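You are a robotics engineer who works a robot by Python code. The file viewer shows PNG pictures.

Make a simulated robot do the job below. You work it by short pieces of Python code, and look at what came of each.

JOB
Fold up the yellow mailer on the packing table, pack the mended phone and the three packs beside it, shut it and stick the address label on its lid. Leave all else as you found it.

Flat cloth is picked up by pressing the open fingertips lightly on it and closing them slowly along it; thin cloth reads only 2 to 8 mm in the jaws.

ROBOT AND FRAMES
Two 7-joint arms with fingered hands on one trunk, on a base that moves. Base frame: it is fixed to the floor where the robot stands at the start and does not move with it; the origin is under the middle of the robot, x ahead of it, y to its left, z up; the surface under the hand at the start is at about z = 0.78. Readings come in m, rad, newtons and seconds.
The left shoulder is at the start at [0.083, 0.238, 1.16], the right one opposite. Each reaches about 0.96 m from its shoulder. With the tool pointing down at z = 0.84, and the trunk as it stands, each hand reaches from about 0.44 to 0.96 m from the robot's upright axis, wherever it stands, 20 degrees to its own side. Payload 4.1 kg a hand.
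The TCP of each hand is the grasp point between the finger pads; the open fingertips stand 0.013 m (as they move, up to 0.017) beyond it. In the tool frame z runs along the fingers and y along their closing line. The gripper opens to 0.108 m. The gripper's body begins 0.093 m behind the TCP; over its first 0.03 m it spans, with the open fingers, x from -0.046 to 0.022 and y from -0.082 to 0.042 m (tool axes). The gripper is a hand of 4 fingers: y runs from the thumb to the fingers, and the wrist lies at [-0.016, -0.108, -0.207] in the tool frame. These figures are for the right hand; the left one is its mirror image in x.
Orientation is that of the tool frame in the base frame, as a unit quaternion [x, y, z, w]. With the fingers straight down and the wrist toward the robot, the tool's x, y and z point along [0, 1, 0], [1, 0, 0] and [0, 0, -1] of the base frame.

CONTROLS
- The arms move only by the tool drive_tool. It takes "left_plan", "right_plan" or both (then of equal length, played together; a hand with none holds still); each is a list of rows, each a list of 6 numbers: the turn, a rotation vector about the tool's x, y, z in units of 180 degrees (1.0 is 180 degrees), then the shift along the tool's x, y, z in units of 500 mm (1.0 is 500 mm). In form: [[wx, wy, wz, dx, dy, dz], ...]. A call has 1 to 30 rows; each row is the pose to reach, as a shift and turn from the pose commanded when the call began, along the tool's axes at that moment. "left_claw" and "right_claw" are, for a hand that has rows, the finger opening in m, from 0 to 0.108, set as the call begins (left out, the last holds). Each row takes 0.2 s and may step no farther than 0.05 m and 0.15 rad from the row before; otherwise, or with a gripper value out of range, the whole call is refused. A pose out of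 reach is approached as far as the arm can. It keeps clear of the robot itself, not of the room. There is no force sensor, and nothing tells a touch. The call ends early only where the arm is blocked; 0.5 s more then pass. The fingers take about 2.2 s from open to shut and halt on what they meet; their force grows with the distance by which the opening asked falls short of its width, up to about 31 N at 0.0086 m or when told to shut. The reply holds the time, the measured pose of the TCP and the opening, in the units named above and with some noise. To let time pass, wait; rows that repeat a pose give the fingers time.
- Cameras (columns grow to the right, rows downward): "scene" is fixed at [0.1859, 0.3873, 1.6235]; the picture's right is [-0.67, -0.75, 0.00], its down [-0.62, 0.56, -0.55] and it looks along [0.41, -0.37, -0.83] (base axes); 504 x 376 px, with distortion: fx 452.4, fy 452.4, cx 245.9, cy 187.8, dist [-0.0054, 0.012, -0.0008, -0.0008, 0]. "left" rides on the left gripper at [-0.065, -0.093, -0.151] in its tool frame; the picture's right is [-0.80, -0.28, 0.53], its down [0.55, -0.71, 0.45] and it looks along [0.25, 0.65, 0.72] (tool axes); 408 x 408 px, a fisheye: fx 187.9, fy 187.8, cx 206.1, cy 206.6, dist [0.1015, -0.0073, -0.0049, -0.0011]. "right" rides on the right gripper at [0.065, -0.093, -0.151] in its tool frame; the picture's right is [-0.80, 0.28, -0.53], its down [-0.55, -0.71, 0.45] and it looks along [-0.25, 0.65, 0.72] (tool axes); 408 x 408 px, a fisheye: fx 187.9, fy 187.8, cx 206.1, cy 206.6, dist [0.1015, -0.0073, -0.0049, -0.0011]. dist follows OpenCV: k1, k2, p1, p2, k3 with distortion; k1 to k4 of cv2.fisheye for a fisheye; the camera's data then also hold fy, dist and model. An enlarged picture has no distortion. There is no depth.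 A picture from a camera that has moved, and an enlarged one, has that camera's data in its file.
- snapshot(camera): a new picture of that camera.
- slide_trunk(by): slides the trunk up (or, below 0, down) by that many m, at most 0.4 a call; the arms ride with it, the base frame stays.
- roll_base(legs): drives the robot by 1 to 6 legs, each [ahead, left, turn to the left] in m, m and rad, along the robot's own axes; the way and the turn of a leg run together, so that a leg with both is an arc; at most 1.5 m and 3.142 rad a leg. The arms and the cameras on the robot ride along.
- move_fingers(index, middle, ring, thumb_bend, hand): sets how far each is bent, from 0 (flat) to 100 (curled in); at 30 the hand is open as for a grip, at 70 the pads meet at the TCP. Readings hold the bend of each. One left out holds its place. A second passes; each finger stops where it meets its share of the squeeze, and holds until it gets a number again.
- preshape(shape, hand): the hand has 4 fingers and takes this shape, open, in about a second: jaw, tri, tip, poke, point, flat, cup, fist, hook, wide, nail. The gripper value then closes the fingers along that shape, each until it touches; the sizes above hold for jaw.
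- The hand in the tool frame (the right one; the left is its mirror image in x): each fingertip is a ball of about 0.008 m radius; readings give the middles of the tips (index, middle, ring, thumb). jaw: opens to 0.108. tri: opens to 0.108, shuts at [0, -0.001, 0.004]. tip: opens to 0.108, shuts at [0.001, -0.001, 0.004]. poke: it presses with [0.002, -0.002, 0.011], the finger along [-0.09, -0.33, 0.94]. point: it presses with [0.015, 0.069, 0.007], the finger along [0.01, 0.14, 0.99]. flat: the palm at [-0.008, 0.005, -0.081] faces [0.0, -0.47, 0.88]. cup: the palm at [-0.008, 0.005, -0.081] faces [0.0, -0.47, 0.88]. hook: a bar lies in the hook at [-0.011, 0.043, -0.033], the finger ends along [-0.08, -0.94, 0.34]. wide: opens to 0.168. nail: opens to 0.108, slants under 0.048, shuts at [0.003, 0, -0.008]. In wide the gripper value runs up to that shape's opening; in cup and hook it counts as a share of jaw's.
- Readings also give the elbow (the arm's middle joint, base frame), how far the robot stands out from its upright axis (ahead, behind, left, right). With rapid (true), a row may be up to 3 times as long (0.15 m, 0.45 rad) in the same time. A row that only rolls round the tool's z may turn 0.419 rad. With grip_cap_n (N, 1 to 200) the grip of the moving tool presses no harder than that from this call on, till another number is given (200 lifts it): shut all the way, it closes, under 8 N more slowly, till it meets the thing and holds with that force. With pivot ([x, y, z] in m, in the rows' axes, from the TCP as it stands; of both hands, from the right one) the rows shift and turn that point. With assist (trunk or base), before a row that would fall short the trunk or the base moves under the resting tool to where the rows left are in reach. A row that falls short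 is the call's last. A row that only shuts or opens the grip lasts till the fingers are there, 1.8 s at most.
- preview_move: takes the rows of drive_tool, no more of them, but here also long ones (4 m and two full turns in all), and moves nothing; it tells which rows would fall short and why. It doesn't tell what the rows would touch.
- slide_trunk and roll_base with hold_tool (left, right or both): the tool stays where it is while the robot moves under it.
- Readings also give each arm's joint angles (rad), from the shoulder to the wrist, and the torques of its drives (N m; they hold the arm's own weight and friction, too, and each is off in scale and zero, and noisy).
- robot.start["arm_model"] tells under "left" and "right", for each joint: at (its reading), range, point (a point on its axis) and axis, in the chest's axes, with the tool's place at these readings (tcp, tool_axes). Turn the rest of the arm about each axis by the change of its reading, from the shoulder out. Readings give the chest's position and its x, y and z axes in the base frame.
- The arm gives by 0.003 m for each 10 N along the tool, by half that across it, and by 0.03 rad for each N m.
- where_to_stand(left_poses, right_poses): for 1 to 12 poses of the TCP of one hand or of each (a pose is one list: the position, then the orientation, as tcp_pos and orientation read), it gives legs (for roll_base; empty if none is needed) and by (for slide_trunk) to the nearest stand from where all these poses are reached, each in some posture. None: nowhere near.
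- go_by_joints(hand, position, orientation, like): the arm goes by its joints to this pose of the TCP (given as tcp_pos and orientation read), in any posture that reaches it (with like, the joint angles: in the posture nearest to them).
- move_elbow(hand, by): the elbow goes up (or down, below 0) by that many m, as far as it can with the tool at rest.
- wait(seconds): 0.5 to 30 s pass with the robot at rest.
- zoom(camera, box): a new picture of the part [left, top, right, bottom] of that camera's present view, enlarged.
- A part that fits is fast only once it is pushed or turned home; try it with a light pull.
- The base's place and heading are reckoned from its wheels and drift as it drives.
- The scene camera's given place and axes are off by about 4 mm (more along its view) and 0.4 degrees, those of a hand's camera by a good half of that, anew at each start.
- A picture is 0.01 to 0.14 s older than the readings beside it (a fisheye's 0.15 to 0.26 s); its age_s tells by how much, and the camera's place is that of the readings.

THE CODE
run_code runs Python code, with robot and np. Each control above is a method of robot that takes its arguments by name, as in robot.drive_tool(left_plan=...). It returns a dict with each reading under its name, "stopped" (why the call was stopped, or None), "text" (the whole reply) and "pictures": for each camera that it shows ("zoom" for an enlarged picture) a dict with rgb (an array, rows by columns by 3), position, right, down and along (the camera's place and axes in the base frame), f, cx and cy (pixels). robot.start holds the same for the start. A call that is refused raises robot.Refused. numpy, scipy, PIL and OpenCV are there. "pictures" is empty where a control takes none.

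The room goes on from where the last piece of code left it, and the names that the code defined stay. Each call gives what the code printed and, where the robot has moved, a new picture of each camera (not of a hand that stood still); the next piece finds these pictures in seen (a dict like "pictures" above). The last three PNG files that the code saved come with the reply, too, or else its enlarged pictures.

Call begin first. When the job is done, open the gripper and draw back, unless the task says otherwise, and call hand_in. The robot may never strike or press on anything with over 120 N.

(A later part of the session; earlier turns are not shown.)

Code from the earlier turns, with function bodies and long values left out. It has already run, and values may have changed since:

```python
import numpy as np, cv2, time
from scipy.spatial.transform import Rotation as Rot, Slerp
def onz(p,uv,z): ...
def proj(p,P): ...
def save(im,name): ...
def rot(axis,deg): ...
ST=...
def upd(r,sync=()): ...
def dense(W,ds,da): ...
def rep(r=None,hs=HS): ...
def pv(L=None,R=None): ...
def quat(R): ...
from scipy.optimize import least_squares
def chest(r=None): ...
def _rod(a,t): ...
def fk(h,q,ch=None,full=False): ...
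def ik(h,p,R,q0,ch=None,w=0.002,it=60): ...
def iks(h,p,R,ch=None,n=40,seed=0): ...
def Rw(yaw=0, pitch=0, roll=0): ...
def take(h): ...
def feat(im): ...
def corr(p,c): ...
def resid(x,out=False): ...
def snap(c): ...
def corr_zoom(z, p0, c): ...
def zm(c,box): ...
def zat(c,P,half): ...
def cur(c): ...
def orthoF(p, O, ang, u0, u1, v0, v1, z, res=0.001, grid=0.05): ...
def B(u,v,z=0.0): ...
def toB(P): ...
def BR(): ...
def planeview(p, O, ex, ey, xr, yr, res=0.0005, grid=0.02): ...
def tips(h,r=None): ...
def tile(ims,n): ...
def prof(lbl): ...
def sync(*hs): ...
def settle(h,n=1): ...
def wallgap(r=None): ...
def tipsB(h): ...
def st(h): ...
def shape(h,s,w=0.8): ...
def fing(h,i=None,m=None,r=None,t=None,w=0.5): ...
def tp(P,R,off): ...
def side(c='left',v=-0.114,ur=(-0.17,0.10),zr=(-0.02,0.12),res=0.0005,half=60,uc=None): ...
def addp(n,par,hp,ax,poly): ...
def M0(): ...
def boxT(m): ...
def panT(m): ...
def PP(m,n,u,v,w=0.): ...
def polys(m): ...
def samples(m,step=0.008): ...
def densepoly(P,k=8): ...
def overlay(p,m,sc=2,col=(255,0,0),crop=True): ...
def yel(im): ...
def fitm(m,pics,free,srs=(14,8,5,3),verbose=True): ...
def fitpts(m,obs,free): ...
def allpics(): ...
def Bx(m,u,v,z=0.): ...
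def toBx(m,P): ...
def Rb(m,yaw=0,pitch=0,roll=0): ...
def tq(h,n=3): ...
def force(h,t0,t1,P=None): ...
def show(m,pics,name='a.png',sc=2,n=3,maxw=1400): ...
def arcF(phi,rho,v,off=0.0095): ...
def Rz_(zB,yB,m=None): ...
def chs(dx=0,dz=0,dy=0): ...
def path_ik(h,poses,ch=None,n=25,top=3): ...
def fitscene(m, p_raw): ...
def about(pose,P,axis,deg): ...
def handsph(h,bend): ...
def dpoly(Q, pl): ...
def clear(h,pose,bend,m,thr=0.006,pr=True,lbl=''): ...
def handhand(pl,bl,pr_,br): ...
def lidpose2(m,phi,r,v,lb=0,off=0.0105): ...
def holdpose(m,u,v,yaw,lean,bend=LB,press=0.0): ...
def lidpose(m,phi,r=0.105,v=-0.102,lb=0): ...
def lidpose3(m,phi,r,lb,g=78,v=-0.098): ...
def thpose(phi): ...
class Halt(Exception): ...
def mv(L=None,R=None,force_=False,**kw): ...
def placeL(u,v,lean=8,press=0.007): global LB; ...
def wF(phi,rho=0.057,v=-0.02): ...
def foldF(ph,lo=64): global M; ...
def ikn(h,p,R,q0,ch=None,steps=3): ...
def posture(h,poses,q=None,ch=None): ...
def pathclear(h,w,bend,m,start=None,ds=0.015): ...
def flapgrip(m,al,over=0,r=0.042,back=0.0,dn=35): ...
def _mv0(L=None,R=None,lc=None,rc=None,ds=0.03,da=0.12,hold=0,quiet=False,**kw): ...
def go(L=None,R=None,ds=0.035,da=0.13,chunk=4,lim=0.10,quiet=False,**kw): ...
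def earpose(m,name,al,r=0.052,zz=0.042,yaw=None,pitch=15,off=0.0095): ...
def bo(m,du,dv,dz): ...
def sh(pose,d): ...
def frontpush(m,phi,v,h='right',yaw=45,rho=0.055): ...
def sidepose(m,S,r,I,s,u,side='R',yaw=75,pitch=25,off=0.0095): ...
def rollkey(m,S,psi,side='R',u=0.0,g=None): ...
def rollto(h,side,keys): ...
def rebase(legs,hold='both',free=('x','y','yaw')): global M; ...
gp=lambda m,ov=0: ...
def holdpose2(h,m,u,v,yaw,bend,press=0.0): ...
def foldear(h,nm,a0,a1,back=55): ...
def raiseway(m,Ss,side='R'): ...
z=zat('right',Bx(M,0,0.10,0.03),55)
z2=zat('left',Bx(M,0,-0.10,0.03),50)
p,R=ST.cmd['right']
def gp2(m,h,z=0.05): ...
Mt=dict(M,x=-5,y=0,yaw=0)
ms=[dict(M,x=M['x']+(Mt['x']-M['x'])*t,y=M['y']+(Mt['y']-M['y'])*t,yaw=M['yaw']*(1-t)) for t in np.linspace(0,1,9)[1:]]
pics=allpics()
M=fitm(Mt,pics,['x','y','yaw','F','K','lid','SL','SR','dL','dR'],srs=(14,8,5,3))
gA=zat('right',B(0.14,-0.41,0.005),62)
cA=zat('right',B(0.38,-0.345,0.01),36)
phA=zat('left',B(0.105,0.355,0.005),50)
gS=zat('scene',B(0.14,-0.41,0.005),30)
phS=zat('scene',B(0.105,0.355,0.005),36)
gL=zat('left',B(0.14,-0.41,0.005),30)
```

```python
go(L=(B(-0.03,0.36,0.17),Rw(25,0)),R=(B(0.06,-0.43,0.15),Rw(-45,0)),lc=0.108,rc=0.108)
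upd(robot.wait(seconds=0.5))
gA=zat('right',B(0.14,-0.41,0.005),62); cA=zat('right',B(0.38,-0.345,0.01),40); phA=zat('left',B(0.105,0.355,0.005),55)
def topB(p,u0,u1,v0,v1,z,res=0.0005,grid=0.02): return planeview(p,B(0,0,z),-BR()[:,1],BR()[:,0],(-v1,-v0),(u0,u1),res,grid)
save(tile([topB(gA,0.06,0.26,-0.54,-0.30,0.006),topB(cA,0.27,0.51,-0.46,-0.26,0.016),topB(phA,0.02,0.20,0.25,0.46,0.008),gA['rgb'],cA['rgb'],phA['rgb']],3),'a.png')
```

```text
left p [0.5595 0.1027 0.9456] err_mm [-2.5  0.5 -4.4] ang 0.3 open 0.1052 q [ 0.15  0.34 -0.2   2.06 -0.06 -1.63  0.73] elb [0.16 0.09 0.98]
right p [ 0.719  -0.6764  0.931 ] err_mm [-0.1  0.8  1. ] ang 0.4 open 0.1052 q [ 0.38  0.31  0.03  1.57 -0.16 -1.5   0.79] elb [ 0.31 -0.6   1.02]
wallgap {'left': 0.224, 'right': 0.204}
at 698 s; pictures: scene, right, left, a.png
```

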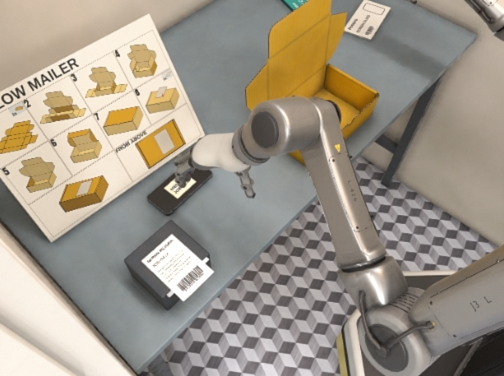

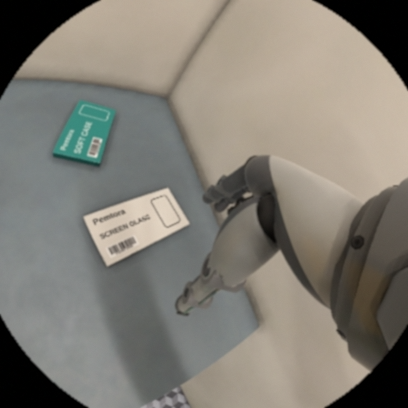

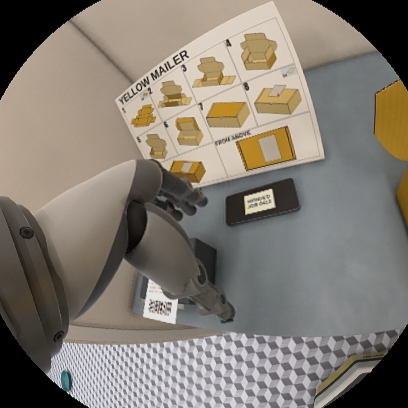

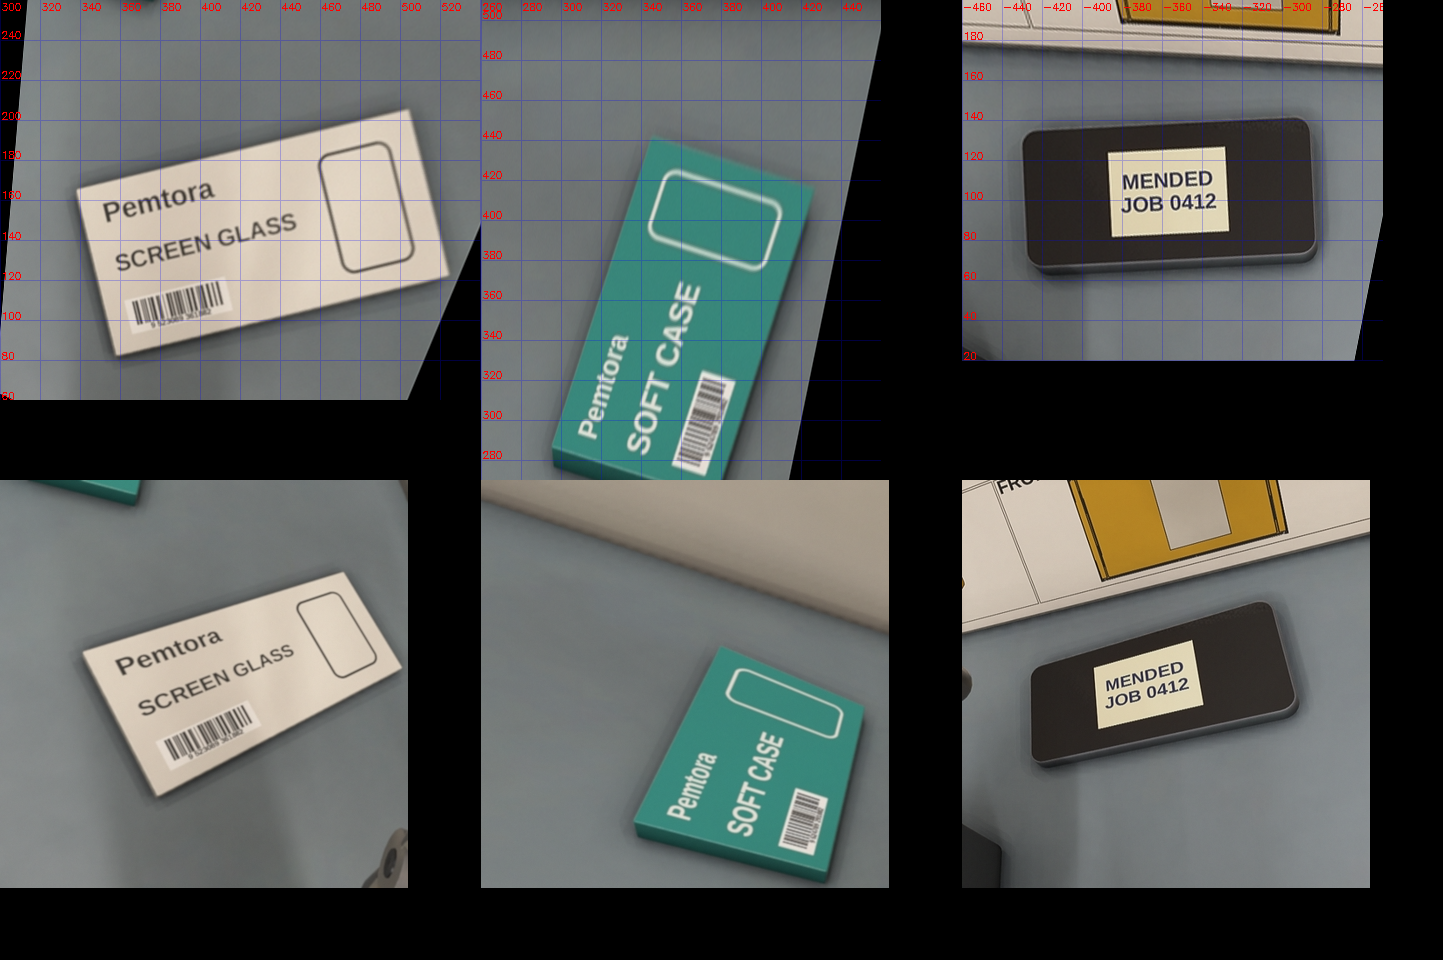

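```python
r=upd(robot.slide_trunk(by=-0.07,hold_tool='both')); sync('left','right'); print(r['stopped'],wallgap())
def grasp_pose(h,c,yaw,z,pitch=0.4):
    R=Rw(yaw,pitch); s=-1 if h=='left' else 1
    return (B(c[0],c[1],z)+R[:,0]*0.005*s,R)
g=grasp_pose('right',(0.144,-0.4315),13.6,0.0115)
print(posture('right',[sh(g,[0,0,0.06]),g]))
go(R=sh(g,[0,0,0.05]),rc=0.102); settle('right'); mv(R=sh(g,[0,0,0.008]),ds=0.015,quiet=True); settle('right'); t0=tq('right',2); st('right')
z=zat('right',B(0.144,-0.4315,0.005),85); save(cv2.resize(z['rgb'],None,fx=1.5,fy=1.5),'a.png')
```

```text
None {'left': 0.214, 'right': 0.197}
{'err': 0.0001, 'mg': 0.87, 'j': 6, 'q4max': 1.24, 'q4min': 1.09, 'wr': 0.8, 'gap': 0.13, 'qend': [0.55, 0.54, -0.11, 1.09, 0.74, -1.0, -0.29]}
right p [ 0.8016 -0.6675  0.8404] err_mm [ 0.3 -0.7 -1.1] ang 0.6 open 0.1026 q [ 0.55  0.55 -0.04  1.23  0.7  -1.14 -0.24] elb [ 0.36 -0.67  1.02]
wallgap {'left': 0.214, 'right': 0.135}
right tcpB [ 144.9 -425.8   19.8] err [2.  0.8 0.3] ang 0.3 tips [[200.4, -404.3, 16.7], [204.9, -421.5, 16.2], [209.5, -438.5, 20.8], [88.6, -445.9, 16.0]] bend [32.0, 32.0, 32.0, 31.0] op 0.1026
at 706 s; pictures: scene, right, a.png
```

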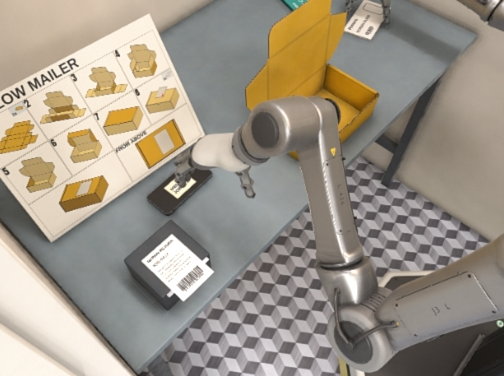

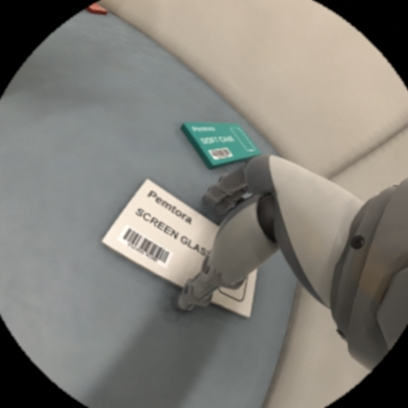

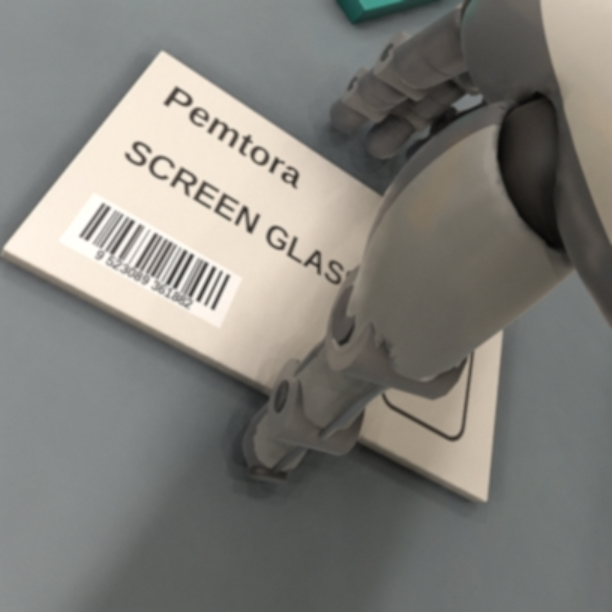

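```python
mv(R=g,ds=0.004,hold=1,quiet=True); st('right'); print(force('right',t0,tq('right',1)))
mv(rc=0.0,hold=4,grip_cap_n=12,quiet=True); st('right')
mv(R=sh(g,[0,0,0.03]),ds=0.006,hold=1,quiet=True); st('right')
z=zat('right',B(0.144,-0.4315,0.035),85); save(cv2.resize(z['rgb'],None,fx=1.5,fy=1.5),'a.png')
```

```text
right tcpB [ 141.  -426.1   11.2] err [-1.8  0.5 -0.3] ang 0.3 tips [[196.6, -404.6, 8.1], [201.1, -421.8, 7.6], [205.7, -438.8, 12.2], [84.8, -446.2, 7.4]] bend [32.0, 32.0, 32.0, 31.0] op 0.1025
[-0.3 -0.   0.6]
right tcpB [ 142.4 -426.3   13.6] err [-0.4  0.3  2.1] ang 0.5 tips [[184.4, -407.3, 9.6], [189.3, -425.2, 10.6], [189.8, -443.3, 14.1], [96.0, -444.1, 9.9]] bend [42.0, 41.0, 45.0, 38.0] op 0.0824
right tcpB [ 142.3 -424.    42. ] err [-0.5  2.6  0.5] ang 0.3 tips [[167.9, -407.9, 39.0], [173.6, -426.7, 38.3], [173.7, -443.4, 42.7], [110.3, -434.6, 39.2]] bend [55.0, 54.0, 57.0, 51.0] op 0.0467
at 711 s; pictures: scene, right, a.png
```

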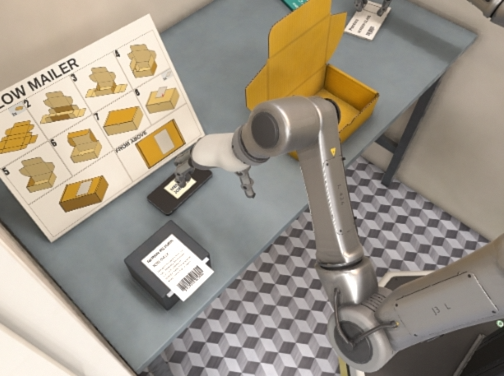

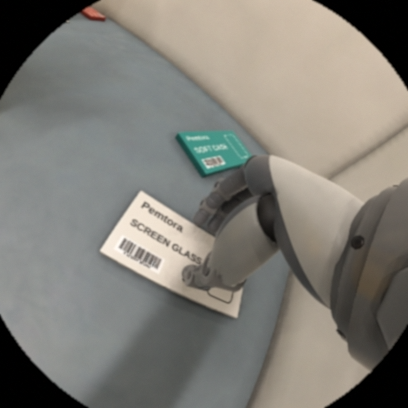

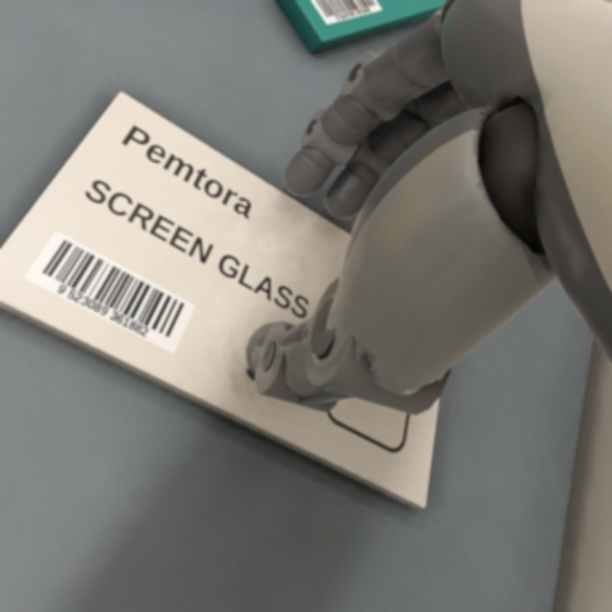

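```python
mv(rc=0.104,hold=3,quiet=True)
z1=zat('right',B(0.095,-0.36,0.003),16); z2=zat('scene',B(0.085,-0.36,0.003),14)
save(tile([planeview(z1,B(0.082,-0.3585,0),bo(dict(yaw=13.6),0,-1,0),[0,0,1],(-0.01,0.03),(-0.008,0.014),0.00006,0.002),planeview(z2,B(0.082,-0.3585,0),bo(dict(yaw=13.6),-1,0,0),[0,0,1],(-0.03,0.01),(-0.008,0.014),0.00006,0.002),z1['rgb'],z2['rgb']],2),'a.png')
```

```text
at 715 s; pictures: scene, right, a.png
```

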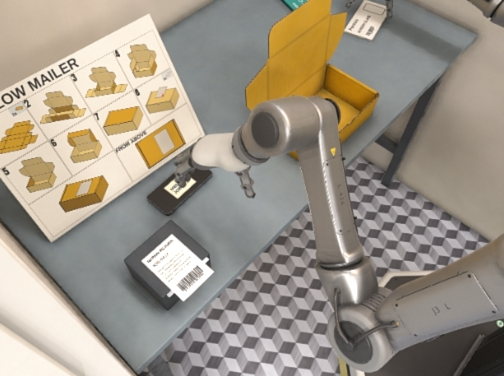

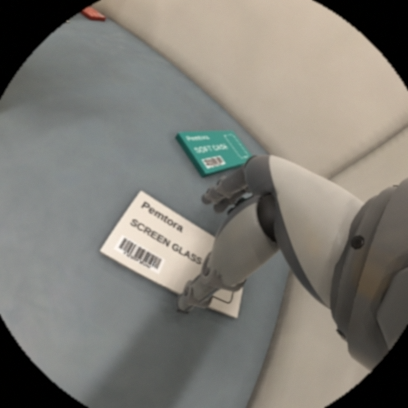

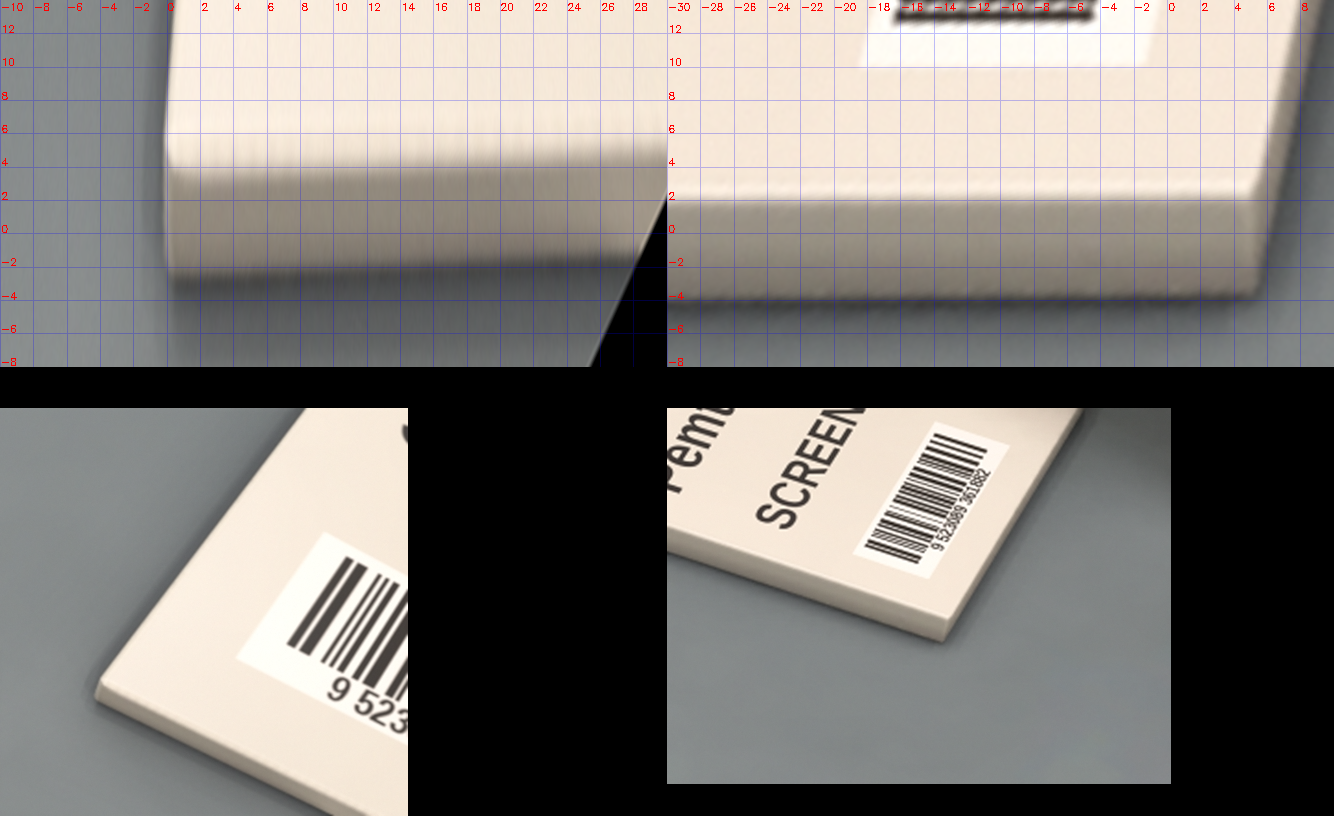

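```python
shape('right','tri',1.0); print(ST.last['right_fingertips'])
z=zat('right',B(0.144,-0.4315,0.005),80); save(topB(z,0.06,0.26,-0.54,-0.30,0.006),'a.png')
mv(rc=0.096,hold=2,quiet=True); print(ST.last['right_fingertips'])
```

```text
[[0.0095, 0.0615, 0.004], [-0.0106, 0.0604, 0.0041], [-0.0272, -0.0083, -0.0605], [-0.0063, -0.0612, 0.0018]]
[[0.0088, 0.0549, 0.0052], [-0.0102, 0.0555, 0.0039], [-0.0269, -0.0075, -0.0588], [-0.0066, -0.0561, 0.0018]]
at 718 s; pictures: scene, right, a.png
```

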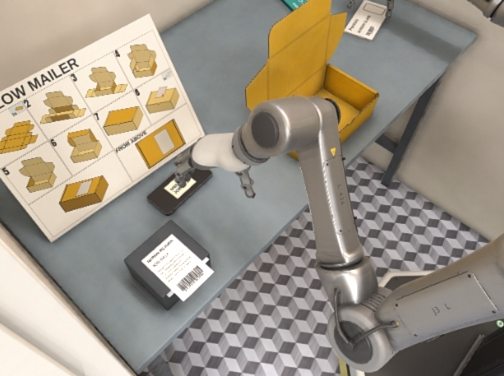

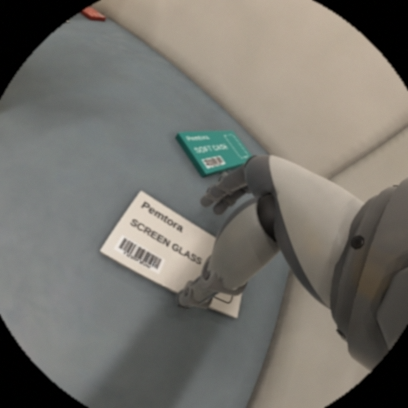

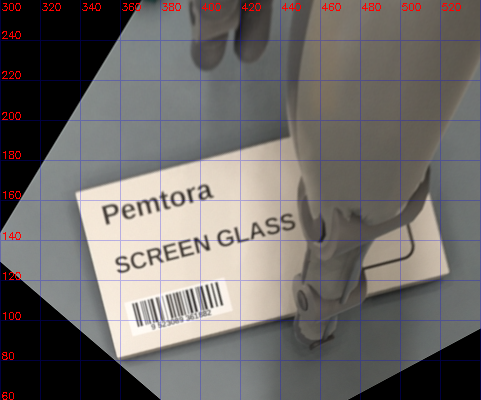

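```python
R=Rw(14.3,1.2); g=(B(0.1435,-0.4315,0.0115)+R[:,0]*0.003,R)
mv(R=sh(g,[0,0,0.008]),ds=0.01,quiet=True); settle('right'); t0=tq('right',2); st('right')
for dz in (0,-0.002,-0.004,-0.006):
    mv(R=sh(g,[0,0,dz]),ds=0.004,hold=1,quiet=True); F_=force('right',t0,tq('right',1)); st('right'); print(F_)
    if F_[2]>6: break
mv(rc=0.076,hold=4,grip_cap_n=10,quiet=True); st('right'); print(force('right',t0,tq('right',1)))
for dz in (0.003,0.008,0.02):
    mv(R=sh(g,[0,0,dz]),ds=0.004,hold=1,quiet=True); st('right')
z=zat('right',B(0.144,-0.4315,0.025),85); save(cv2.resize(z['rgb'],None,fx=1.5,fy=1.5),'a.png')
```

```text
right tcpB [ 142.6 -428.    19.3] err [-0.2  0.6 -0.2] ang 0.2 tips [[193.6, -405.8, 15.3], [198.9, -424.0, 16.7], [140.7, -456.2, 77.9], [89.9, -448.4, 16.2]] bend [35.0, 34.0, 95.0, 36.0] op 0.0948
right tcpB [ 141.7 -428.    12.6] err [-1.1  0.6  1.1] ang 0.2 tips [[192.7, -405.7, 8.6], [198.0, -424.0, 10.0], [139.8, -456.2, 71.2], [89.0, -448.4, 9.5]] bend [35.0, 34.0, 95.0, 36.0] op 0.0948
[-0.6 -0.2  0.5]
right tcpB [ 142.3 -428.8   12. ] err [-0.5 -0.2  2.5] ang 0.3 tips [[189.3, -407.2, 8.1], [195.8, -425.1, 8.9], [140.0, -457.0, 73.7], [92.7, -448.1, 7.2]] bend [37.0, 37.0, 96.0, 32.0] op 0.0977
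[-1.7 -0.6  5.4]
right tcpB [ 141.2 -427.7   12.4] err [-1.6  0.9  4.9] ang 0.6 tips [[192.2, -405.1, 8.6], [197.2, -423.1, 8.6], [139.1, -456.0, 74.1], [90.8, -446.2, 8.8]] bend [35.0, 35.0, 96.0, 35.0] op 0.0952
[0.3 0.4 7.5]
right tcpB [ 141.7 -427.7   12.4] err [-1.1  0.9  4.9] ang 0.6 tips [[184.2, -407.5, 8.7], [188.9, -425.9, 9.2], [139.4, -455.6, 77.6], [93.7, -446.2, 9.6]] bend [42.0, 42.0, 98.0, 39.0] op 0.08
[-2.1 -1.3  8.1]
right tcpB [ 142.8 -427.4   17. ] err [0.1 1.2 2.5] ang 0.6 tips [[180.8, -406.8, 13.7], [190.1, -425.5, 14.4], [144.3, -454.5, 88.0], [99.7, -443.2, 13.5]] bend [44.0, 42.0, 100.0, 42.0] op 0.0752
right tcpB [ 142.9 -428.    20. ] err [0.1 0.6 0.5] ang 0.3 tips [[180.8, -407.4, 16.5], [189.7, -425.3, 17.2], [141.3, -456.0, 82.2], [99.7, -443.8, 16.8]] bend [44.0, 42.0, 96.0, 42.0] op 0.0752
right tcpB [ 141.9 -427.5   31.3] err [-0.9  1.1 -0.2] ang 0.3 tips [[179.9, -407.0, 27.8], [188.7, -424.8, 28.5], [140.5, -455.4, 92.2], [98.7, -443.3, 28.1]] bend [44.0, 42.0, 96.0, 42.0] op 0.0752
at 730 s; pictures: scene, right, a.png
```

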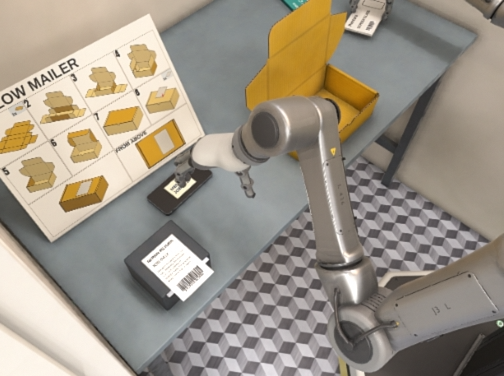

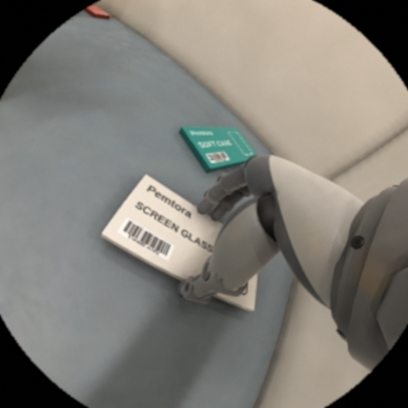

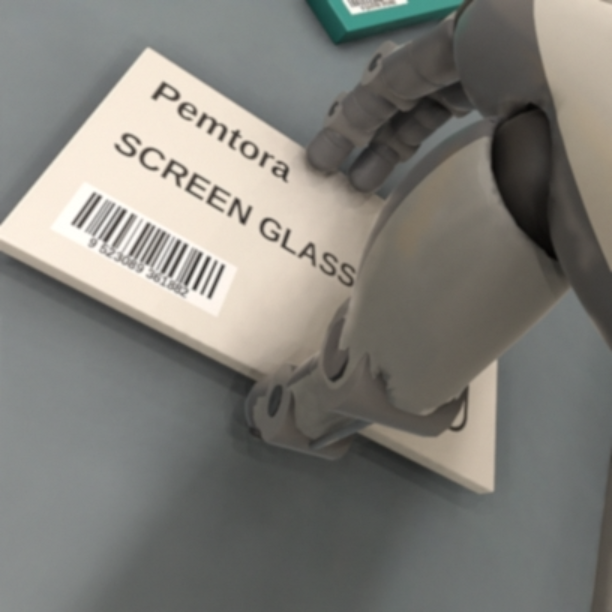

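```python
z2=zat('scene',B(0.144,-0.42,0.02),26); z3=zat('left',B(0.144,-0.42,0.02),22)
save(tile([cv2.resize(z2['rgb'],None,fx=1.4,fy=1.4,interpolation=cv2.INTER_CUBIC),cv2.resize(z3['rgb'],None,fx=1.3,fy=1.3)],2),'a.png')
for nm,uv in (('NL',(0,243)),('FL',(148,48)),('NR',(494,484))):
    print(nm,[np.round(toB(onz(z,np.array(uv)/1.5,0.78+h)[0]),4) for h in (0.006,0.026)])
```

```text
NL [array([ 0.091 , -0.3568,  0.006 ]), array([ 0.0847, -0.3607,  0.026 ])]
FL [array([ 0.1784, -0.3309,  0.006 ]), array([ 0.1622, -0.3378,  0.026 ])]
NR [array([ 0.1465, -0.5401,  0.006 ]), array([ 0.1339, -0.5231,  0.026 ])]
at 730 s; pictures: a.png
```

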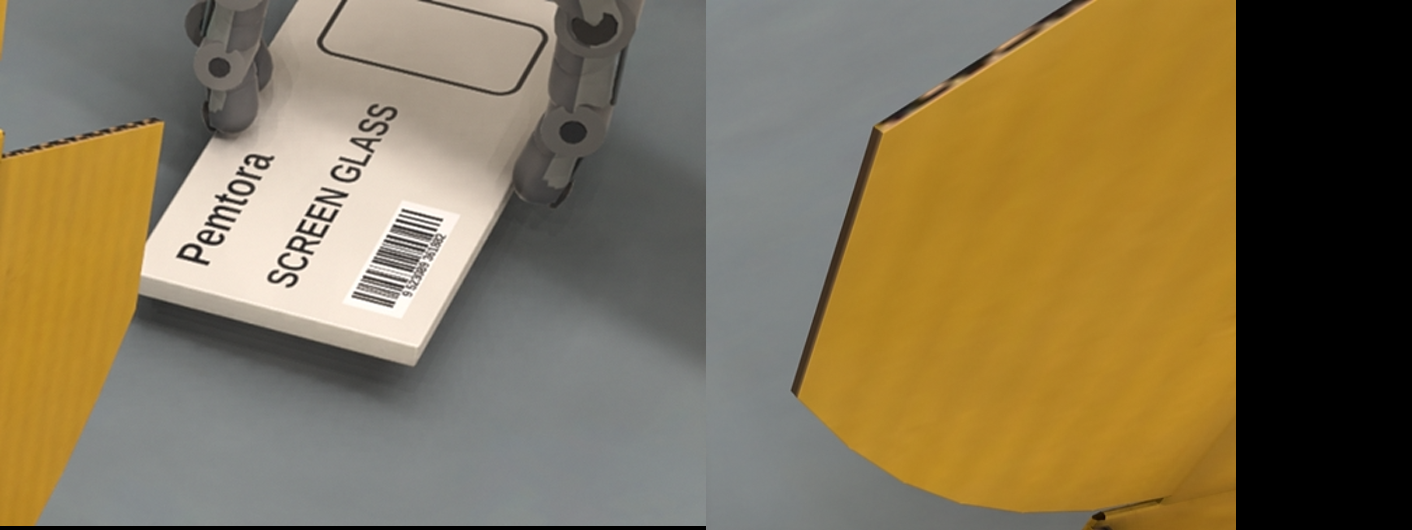

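```python
z=zat('right',B(0.144,-0.42,0.025),105); z2=zat('scene',B(0.144,-0.44,0.02),32)
save(tile([cv2.resize(z['rgb'],None,fx=1.6,fy=1.6,interpolation=cv2.INTER_CUBIC),cv2.resize(z2['rgb'],None,fx=1.4,fy=1.4,interpolation=cv2.INTER_CUBIC)],2),'a.png')
upd(robot.wait(seconds=0.5)); st('right'); print(ST.last['right_fingertips'])
```

```text
right tcpB [ 141.9 -427.5   31.1] err [-0.9  1.1 -0.4] ang 0.3 tips [[179.9, -407.0, 27.6], [188.7, -424.8, 28.3], [140.5, -455.4, 92.0], [98.7, -443.3, 27.9]] bend [44.0, 42.0, 96.0, 42.0] op 0.0752
[[0.0104, 0.0418, 0.0044], [-0.0091, 0.0459, 0.0039], [-0.0269, -0.007, -0.061], [-0.0045, -0.0458, 0.0022]]
at 730 s; pictures: scene, a.png
```

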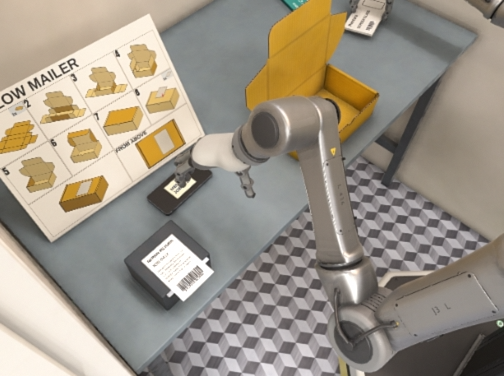

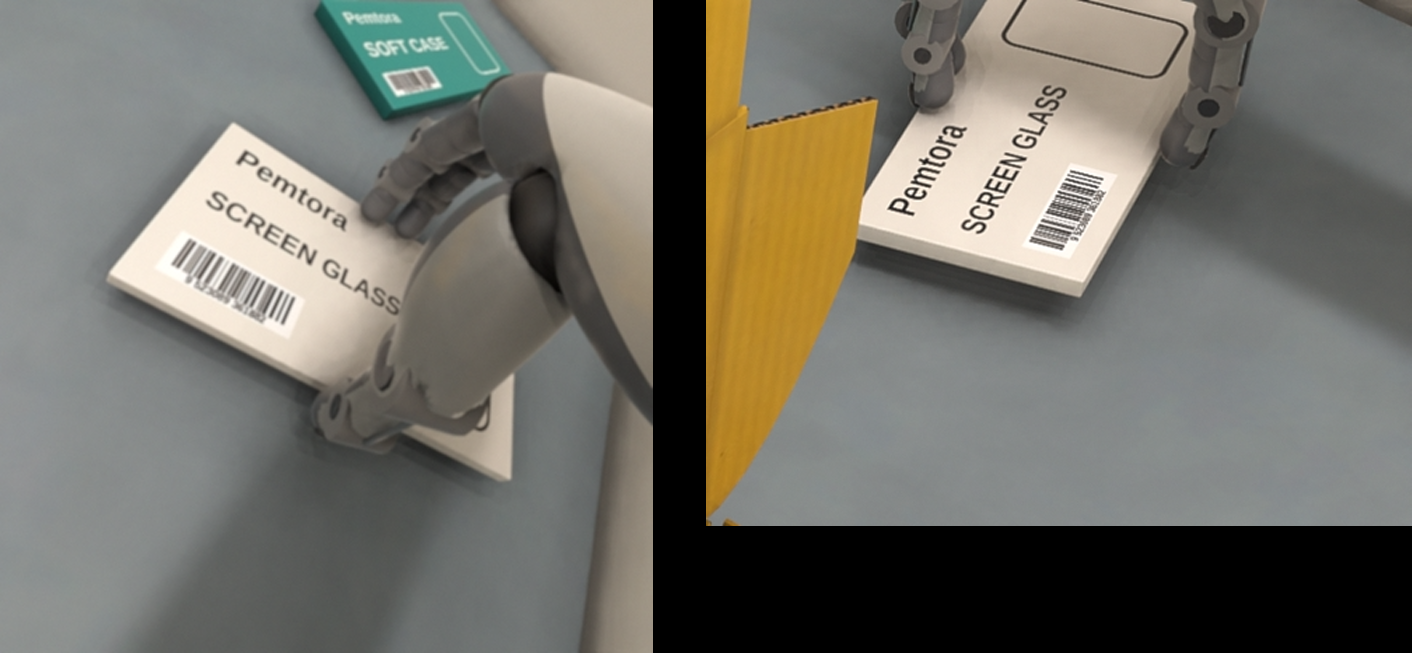

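```python
def fitrect(obs,L,W,x0):
    # corners given as (su,sv): su along width (away +), sv along length (left +)
    def pts(x):
        Rq=BR()@Rot.from_euler('zyx',x[3:],degrees=True).as_matrix() if False else BR()@rot([0,0,1],x[3]+1e-9)@rot([0,1,0],x[4]+1e-9)@rot([1,0,0],x[5]+1e-9); return B(*(x[:3]/1000)),Rq
    def f(x):
        c,Rq=pts(x); return np.concatenate([proj(p,c+Rq@[su*W/2,sv*L/2,0])[0]-np.array(uv) for p,uv,(su,sv) in obs]+[(x-x0)*0.02])
    s=least_squares(f,np.array(x0,float)); print(np.round(s.x,1),np.round(s.fun[:2*len(obs)],1)); return pts(s.x)
c,Rq=fitrect([(z,(108/1.6,274/1.6),(-1,1)),(z,(233/1.6,122/1.6),(1,1)),(z,(511/1.6,474/1.6),(-1,-1)),(z2,((1083-706)/1.4,283/1.4),(-1,1))],0.1705,0.085,np.array([144,-431,25,14,0,0.]))
print(np.round((tips('right')-c)@Rq*1000,1))
```

```text
[ 148.8 -428.3   24.6   16.5   -1.2   -2.6] [-2.2  6.  -2.1 -0.9  0.   1.  -6.1 -4.4]
[[ 35.9  11.5   2.8]
 [ 39.3  -8.1   2.5]
 [-14.2 -26.7  66.6]
 [-52.1  -0.4   4.4]]
at 730 s; pictures: none, as the robot has not moved
```

```python
za=zm('right',[90,160,270,340]); p0=ST.cmd['right']
upd(robot.wait(seconds=8))
mv(R=[sh(p0,[0,0,0.02]),p0,sh(p0,[0,0.02,0]),p0,sh(p0,[0,0,0.02]),p0],ds=0.03,hold=2,quiet=True); st('right')
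zb=zm('right',[90,160,270,340])
save(cv2.resize(np.dstack([za['rgb'][...,1],zb['rgb'][...,1],zb['rgb'][...,1]]),None,fx=2,fy=2),'a.png')
```

```text
right tcpB [ 141.9 -426.6   30.4] err [-0.9  2.  -1.1] ang 0.3 tips [[179.8, -406.1, 26.9], [188.7, -423.9, 27.6], [140.5, -454.5, 91.3], [98.7, -442.4, 27.2]] bend [44.0, 42.0, 96.0, 42.0] op 0.0752
at 740 s; pictures: scene, a.png
```

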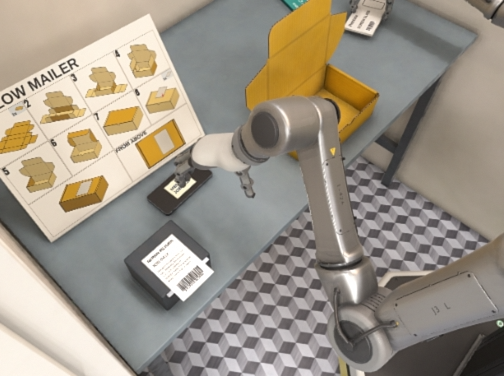

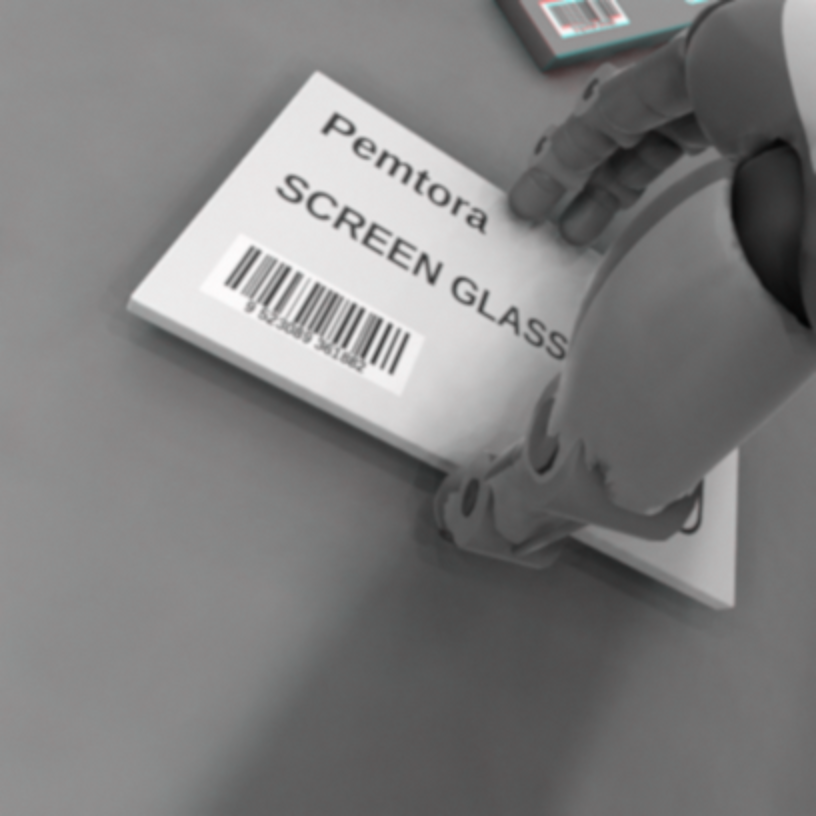

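```python
pics=allpics(); M=fitm(M,pics,['x','y','yaw','F','K','lid'])
Rp=Rb(M,-1.5,1.2)
w=[(Bx(M,-0.015,-0.27,0.035),Rp),(Bx(M,-0.015,-0.25,0.115),Rp),(Bx(M,-0.012,0.003,0.115),Rp),(Bx(M,0.001,0.003,0.105),Rp)]
print(pathclear('right',w,[43,43,96,43],M),posture('right',dense({'right':w},0.03,0.12)['right']))
go(R=w,ds=0.02,chunk=6); settle('right')
z=zat('right',Bx(M,0,0,0.08),130); save(overlay(z,M,1.6,crop=False),'a.png')
```

```text
{'x': -9.6, 'y': 3.6, 'yaw': -0.4, 'F': 87.3, 'K': 83.0, 'lid': 3.3} n 236 med 0.48
(19, 'table:tT') {'err': 0.0, 'mg': 0.41, 'j': 4, 'q4max': 2.11, 'q4min': 1.3, 'wr': 0.45, 'gap': 0.14, 'qend': [0.99, 0.57, -1.45, 1.96, 0.36, -1.5, 1.71]}
right p [ 0.6132 -0.2464  0.8833] err_mm [-0.3  1.6 -1.7] ang 0.3 open 0.0759 q [ 0.5   0.2  -0.86  1.87 -0.05 -1.66  1.02] elb [ 0.34 -0.53  0.95]
wallgap {'left': 0.212, 'right': 0.269}
at 751 s; pictures: scene, right, a.png
```

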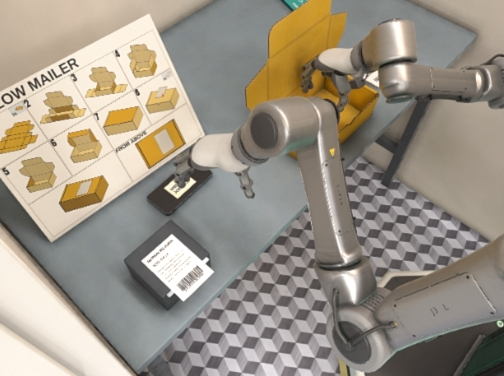

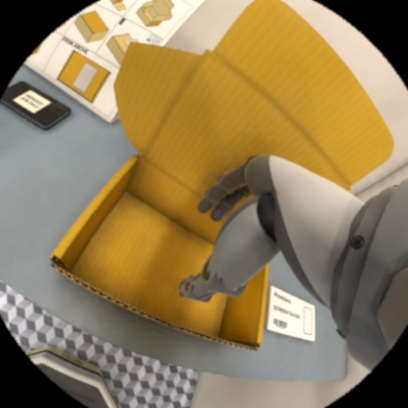

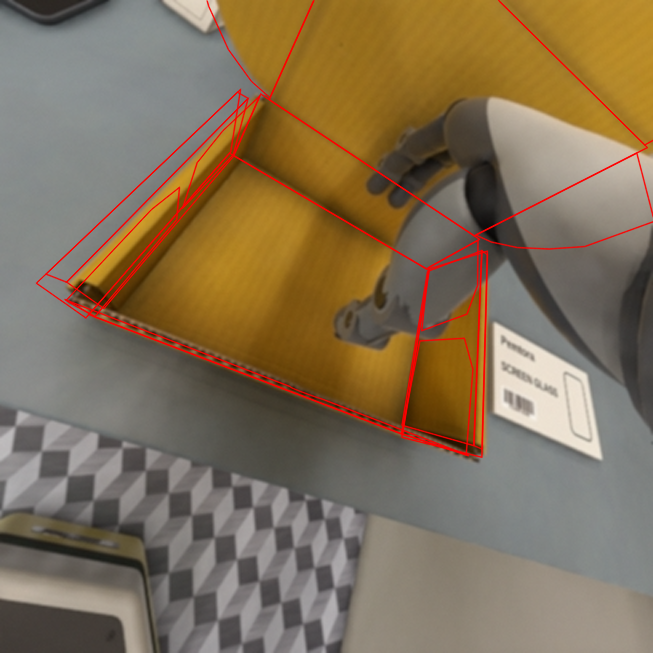

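```python
go(R=[(Bx(M,-0.015,0.0,0.115),Rp),(Bx(M,-0.015,-0.22,0.115),Rp),(B(0.02,-0.42,0.10),Rw(-25,0))],rc=0.104,quiet=True); upd(robot.wait(seconds=0.5))
def whitebox(p,z,rng,thr=170):
    u0,u1,v0,v1=rng; res=0.0005; im=planeview(p,B(0,0,z),-BR()[:,1],BR()[:,0],(-v1,-v0),(u0,u1),res,0)
    return im
def rectfit(p,z,rng,maskf):
    u0,u1,v0,v1=rng; res=0.0005; im=whitebox(p,z,rng); m=maskf(im.astype(float)).astype(np.uint8)
    m=cv2.morphologyEx(m,cv2.MORPH_OPEN,np.ones((3,3),np.uint8)); c=max(cv2.findContours(m,cv2.RETR_EXTERNAL,cv2.CHAIN_APPROX_NONE)[0],key=cv2.contourArea)
    rc=cv2.minAreaRect(c); bx=cv2.boxPoints(rc); P=np.c_[u1-bx[:,1]*res,v1-bx[:,0]*res]; e1,e2=P[1]-P[0],P[2]-P[1]
    s,l=(e1,e2) if np.linalg.norm(e1)<np.linalg.norm(e2) else (e2,e1); yaw=(np.degrees(np.arctan2(s[1],s[0]))+90)%180-90
    im=np.ascontiguousarray(im); cv2.polylines(im,[bx.astype(np.int32)],True,(255,0,0),1); print('centre',P.mean(0),'yaw %.1f'%yaw,'size',np.linalg.norm(l).round(4),np.linalg.norm(s).round(4)); return P.mean(0),yaw,im
white=lambda im:(im[...,0]>175)&(im[...,0]>im[...,2]+8)&(im[...,2]>130)
z=zat('right',B(0.10,-0.39,0.005),95); gc,gy,im=rectfit(z,0.006,(-0.02,0.24,-0.53,-0.25),white); save(im,'a.png')
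```

```text
centre [ 0.0127 -0.3343] yaw 0.0 size 0.0955 0.0645
at 758 s; pictures: scene, right, a.png
```

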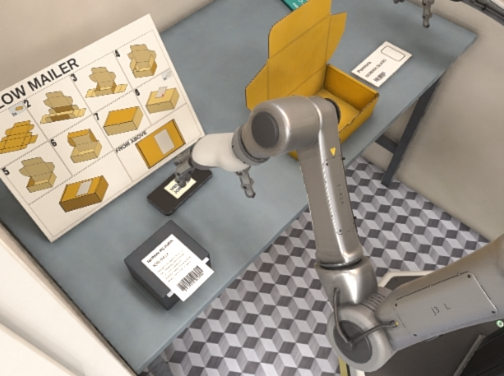

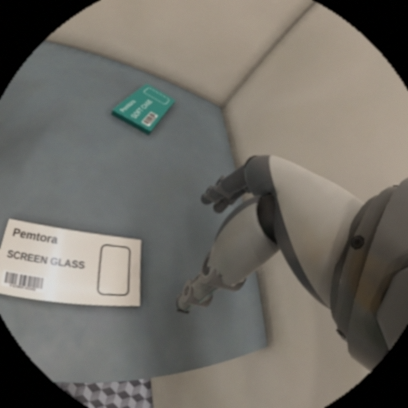

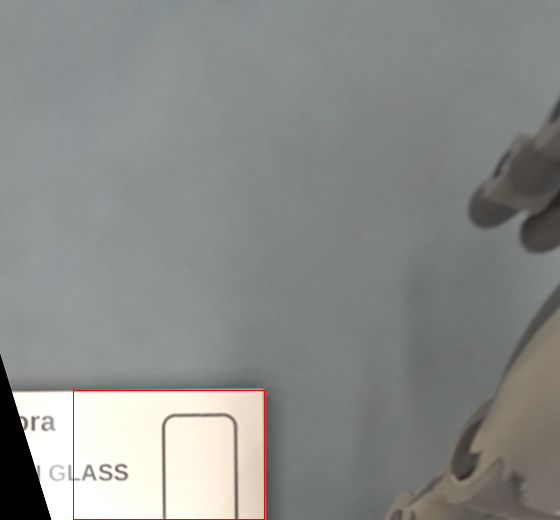

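```python
white=lambda im:(im.mean(2)>178)&(im[...,0]>=im[...,2])
gc,gy,im=rectfit(snap('right'),0.006,(-0.09,0.10,-0.42,-0.18),white)
if abs(gc[0]-0.002)>0.01 or abs(gc[1]+0.297)>0.012: gc,gy=np.array([0.0025,-0.297]),0.0
def gpz(c,yaw,z): R=Rw(yaw,1.2); return (B(c[0],c[1],z)+R[:,0]*0.003,R)
go(R=gpz(gc,gy,0.04),rc=0.10,quiet=True); settle('right'); mv(R=gpz(gc,gy,0.0118),ds=0.008,hold=1,quiet=True); mv(rc=0.083,hold=3,quiet=True); st('right')
tgt=np.array([-0.100,-0.30]); w=[gpz(gc+(tgt-gc)*t**2,gy+(90-gy)*t,0.0122) for t in np.linspace(0,1,13)[1:]]
print(posture('right',w)); go(R=w,ds=0.01,da=0.07,chunk=8); st('right')
mv(rc=0.104,hold=3,quiet=True); mv(R=gpz(tgt,90,0.07),ds=0.015,quiet=True); upd(robot.wait(seconds=0.5))
p=snap('right'); z=zat('scene',B(-0.11,-0.30,0),36)
save(tile([topB(p,-0.22,0.02,-0.40,-0.20,0.006),topB(z,-0.22,0.02,-0.40,-0.20,0.006)],2),'a.png')
```

```text
centre [ 0.0024 -0.2961] yaw 0.8 size 0.169 0.0855
right tcpB [   3.6 -292.6   12.6] err [1.2 0.5 0.8] ang 0.2 tips [[52.4, -283.3, 9.0], [52.8, -300.2, 9.6], [-4.0, -320.1, 78.7], [-43.5, -298.3, 8.9]] bend [39.0, 39.0, 99.0, 39.0] op 0.0833
{'err': 0.0, 'mg': 0.68, 'j': 4, 'q4max': 1.83, 'q4min': 1.79, 'wr': 0.6, 'gap': 0.0, 'qend': [0.32, 1.02, -0.6, 1.8, 1.62, -1.14, -1.15]}
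WALLGAP {'left': 0.213, 'right': 0.06}
Traceback (most recent call last):
  File "code108", line 8, in <module>
    print(posture('right',w)); go(R=w,ds=0.01,da=0.07,chunk=8); st('right')
                               ~~^^^^^^^^^^^^^^^^^^^^^^^^^^^^^
Halt: posture right {'err': 0.0, 'mg': 0.69, 'j': 4, 'q4max': 1.82, 'q4min': 1.8, 'wr': 0.63, 'gap': 0.04, 'qend': [0.21, 0.83, -0.38, 1.8, 1.24, -1.08, -0.66]}
at 767 s; pictures: scene, right
```

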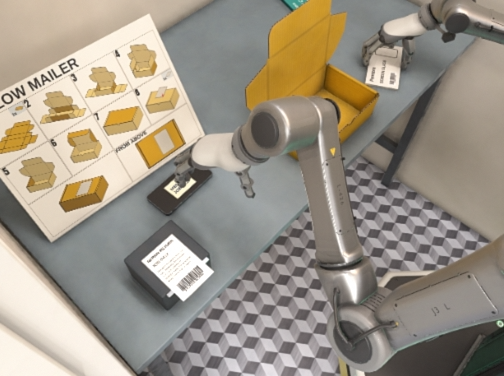

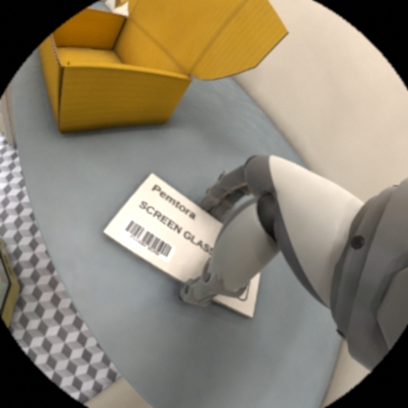

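```python
upd(robot.move_elbow(hand='right',by=-0.05)); print(wallgap(),ST.last['right_joint angles'])
tgt=np.array([-0.100,-0.255]); go(R=gpz(tgt,90,0.0122),ds=0.01,da=0.07,chunk=4,lim=0.12); st('right')
mv(rc=0.104,hold=3,quiet=True); mv(R=gpz(tgt,90,0.07),ds=0.015,quiet=True); upd(robot.wait(seconds=0.5))
p=snap('right'); z=zat('scene',B(-0.11,-0.255,0),36)
save(tile([topB(p,-0.22,0.02,-0.36,-0.16,0.006),topB(z,-0.22,0.02,-0.36,-0.16,0.006)],2),'a.png')
```

```text
{'left': 0.216, 'right': 0.182} [0.143, 0.361, -0.04, 1.824, 0.62, -1.292, -0.349]
right p [ 0.5428 -0.5157  0.7929] err_mm [1.  1.1 0.7] ang 0.4 open 0.0806 q [ 0.16  0.44 -0.04  1.85  1.14 -1.74 -1.17] elb [ 0.23 -0.66  0.94]
wallgap {'left': 0.214, 'right': 0.154}
right tcpB [-101.9 -254.    12.9] err [1.1 1.  0.7] ang 0.4 tips [[-110.4, -203.7, 10.4], [-92.9, -204.6, 10.1], [-76.5, -262.1, 74.1], [-96.6, -304.1, 9.7]] bend [39.0, 39.0, 96.0, 41.0] op 0.0806
at 777 s; pictures: scene, right, a.png
```

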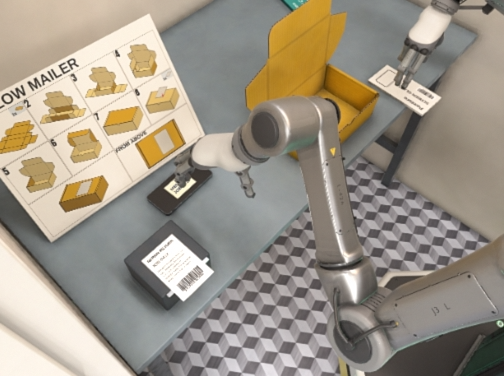

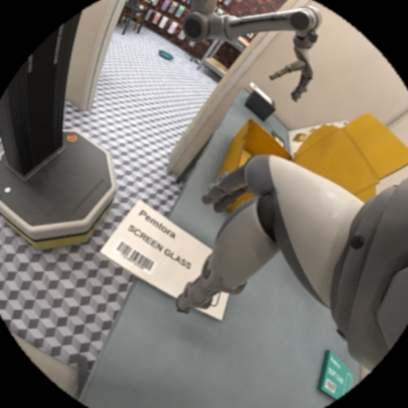

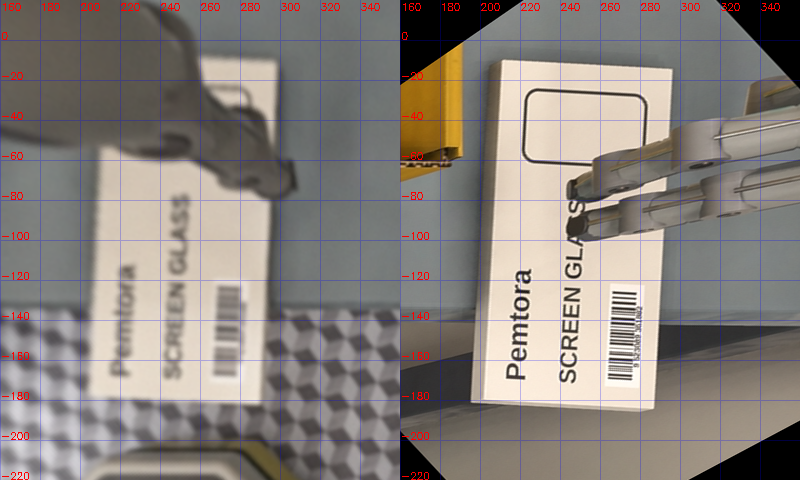

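```python
c0=np.array([-0.095,-0.2515]); yw=87
mv(R=gpz(c0,yw,0.0122),ds=0.01,hold=1,quiet=True); mv(rc=0.083,hold=3,quiet=True)
c1=c0+[-0.018,0.001]; mv(R=gpz(c1,yw,0.0122),ds=0.004,quiet=True); mv(rc=0.104,hold=3,quiet=True)
ax=np.array([np.cos(np.radians(yw-90)),np.sin(np.radians(yw-90))]); c2=c1-ax*0.037
mv(R=[gpz(c1,yw,0.02),gpz(c2,yw,0.02)],ds=0.01,quiet=True); settle('right')
p=snap('right'); z=zat('scene',B(-0.11,-0.255,0),36)
save(tile([topB(p,-0.22,0.02,-0.36,-0.16,0.003),topB(z,-0.22,0.02,-0.36,-0.16,0.003)],2),'a.png'); st('right')
```

```text
right tcpB [-152.8 -250.    18.5] err [ 0.1 -1.6 -1.5] ang 0.3 tips [[-158.0, -190.3, 15.5], [-140.5, -190.7, 15.7], [-126.2, -261.0, 78.4], [-148.6, -310.5, 15.0]] bend [32.0, 31.0, 95.0, 33.0] op 0.1022
at 786 s; pictures: scene, right, a.png
```

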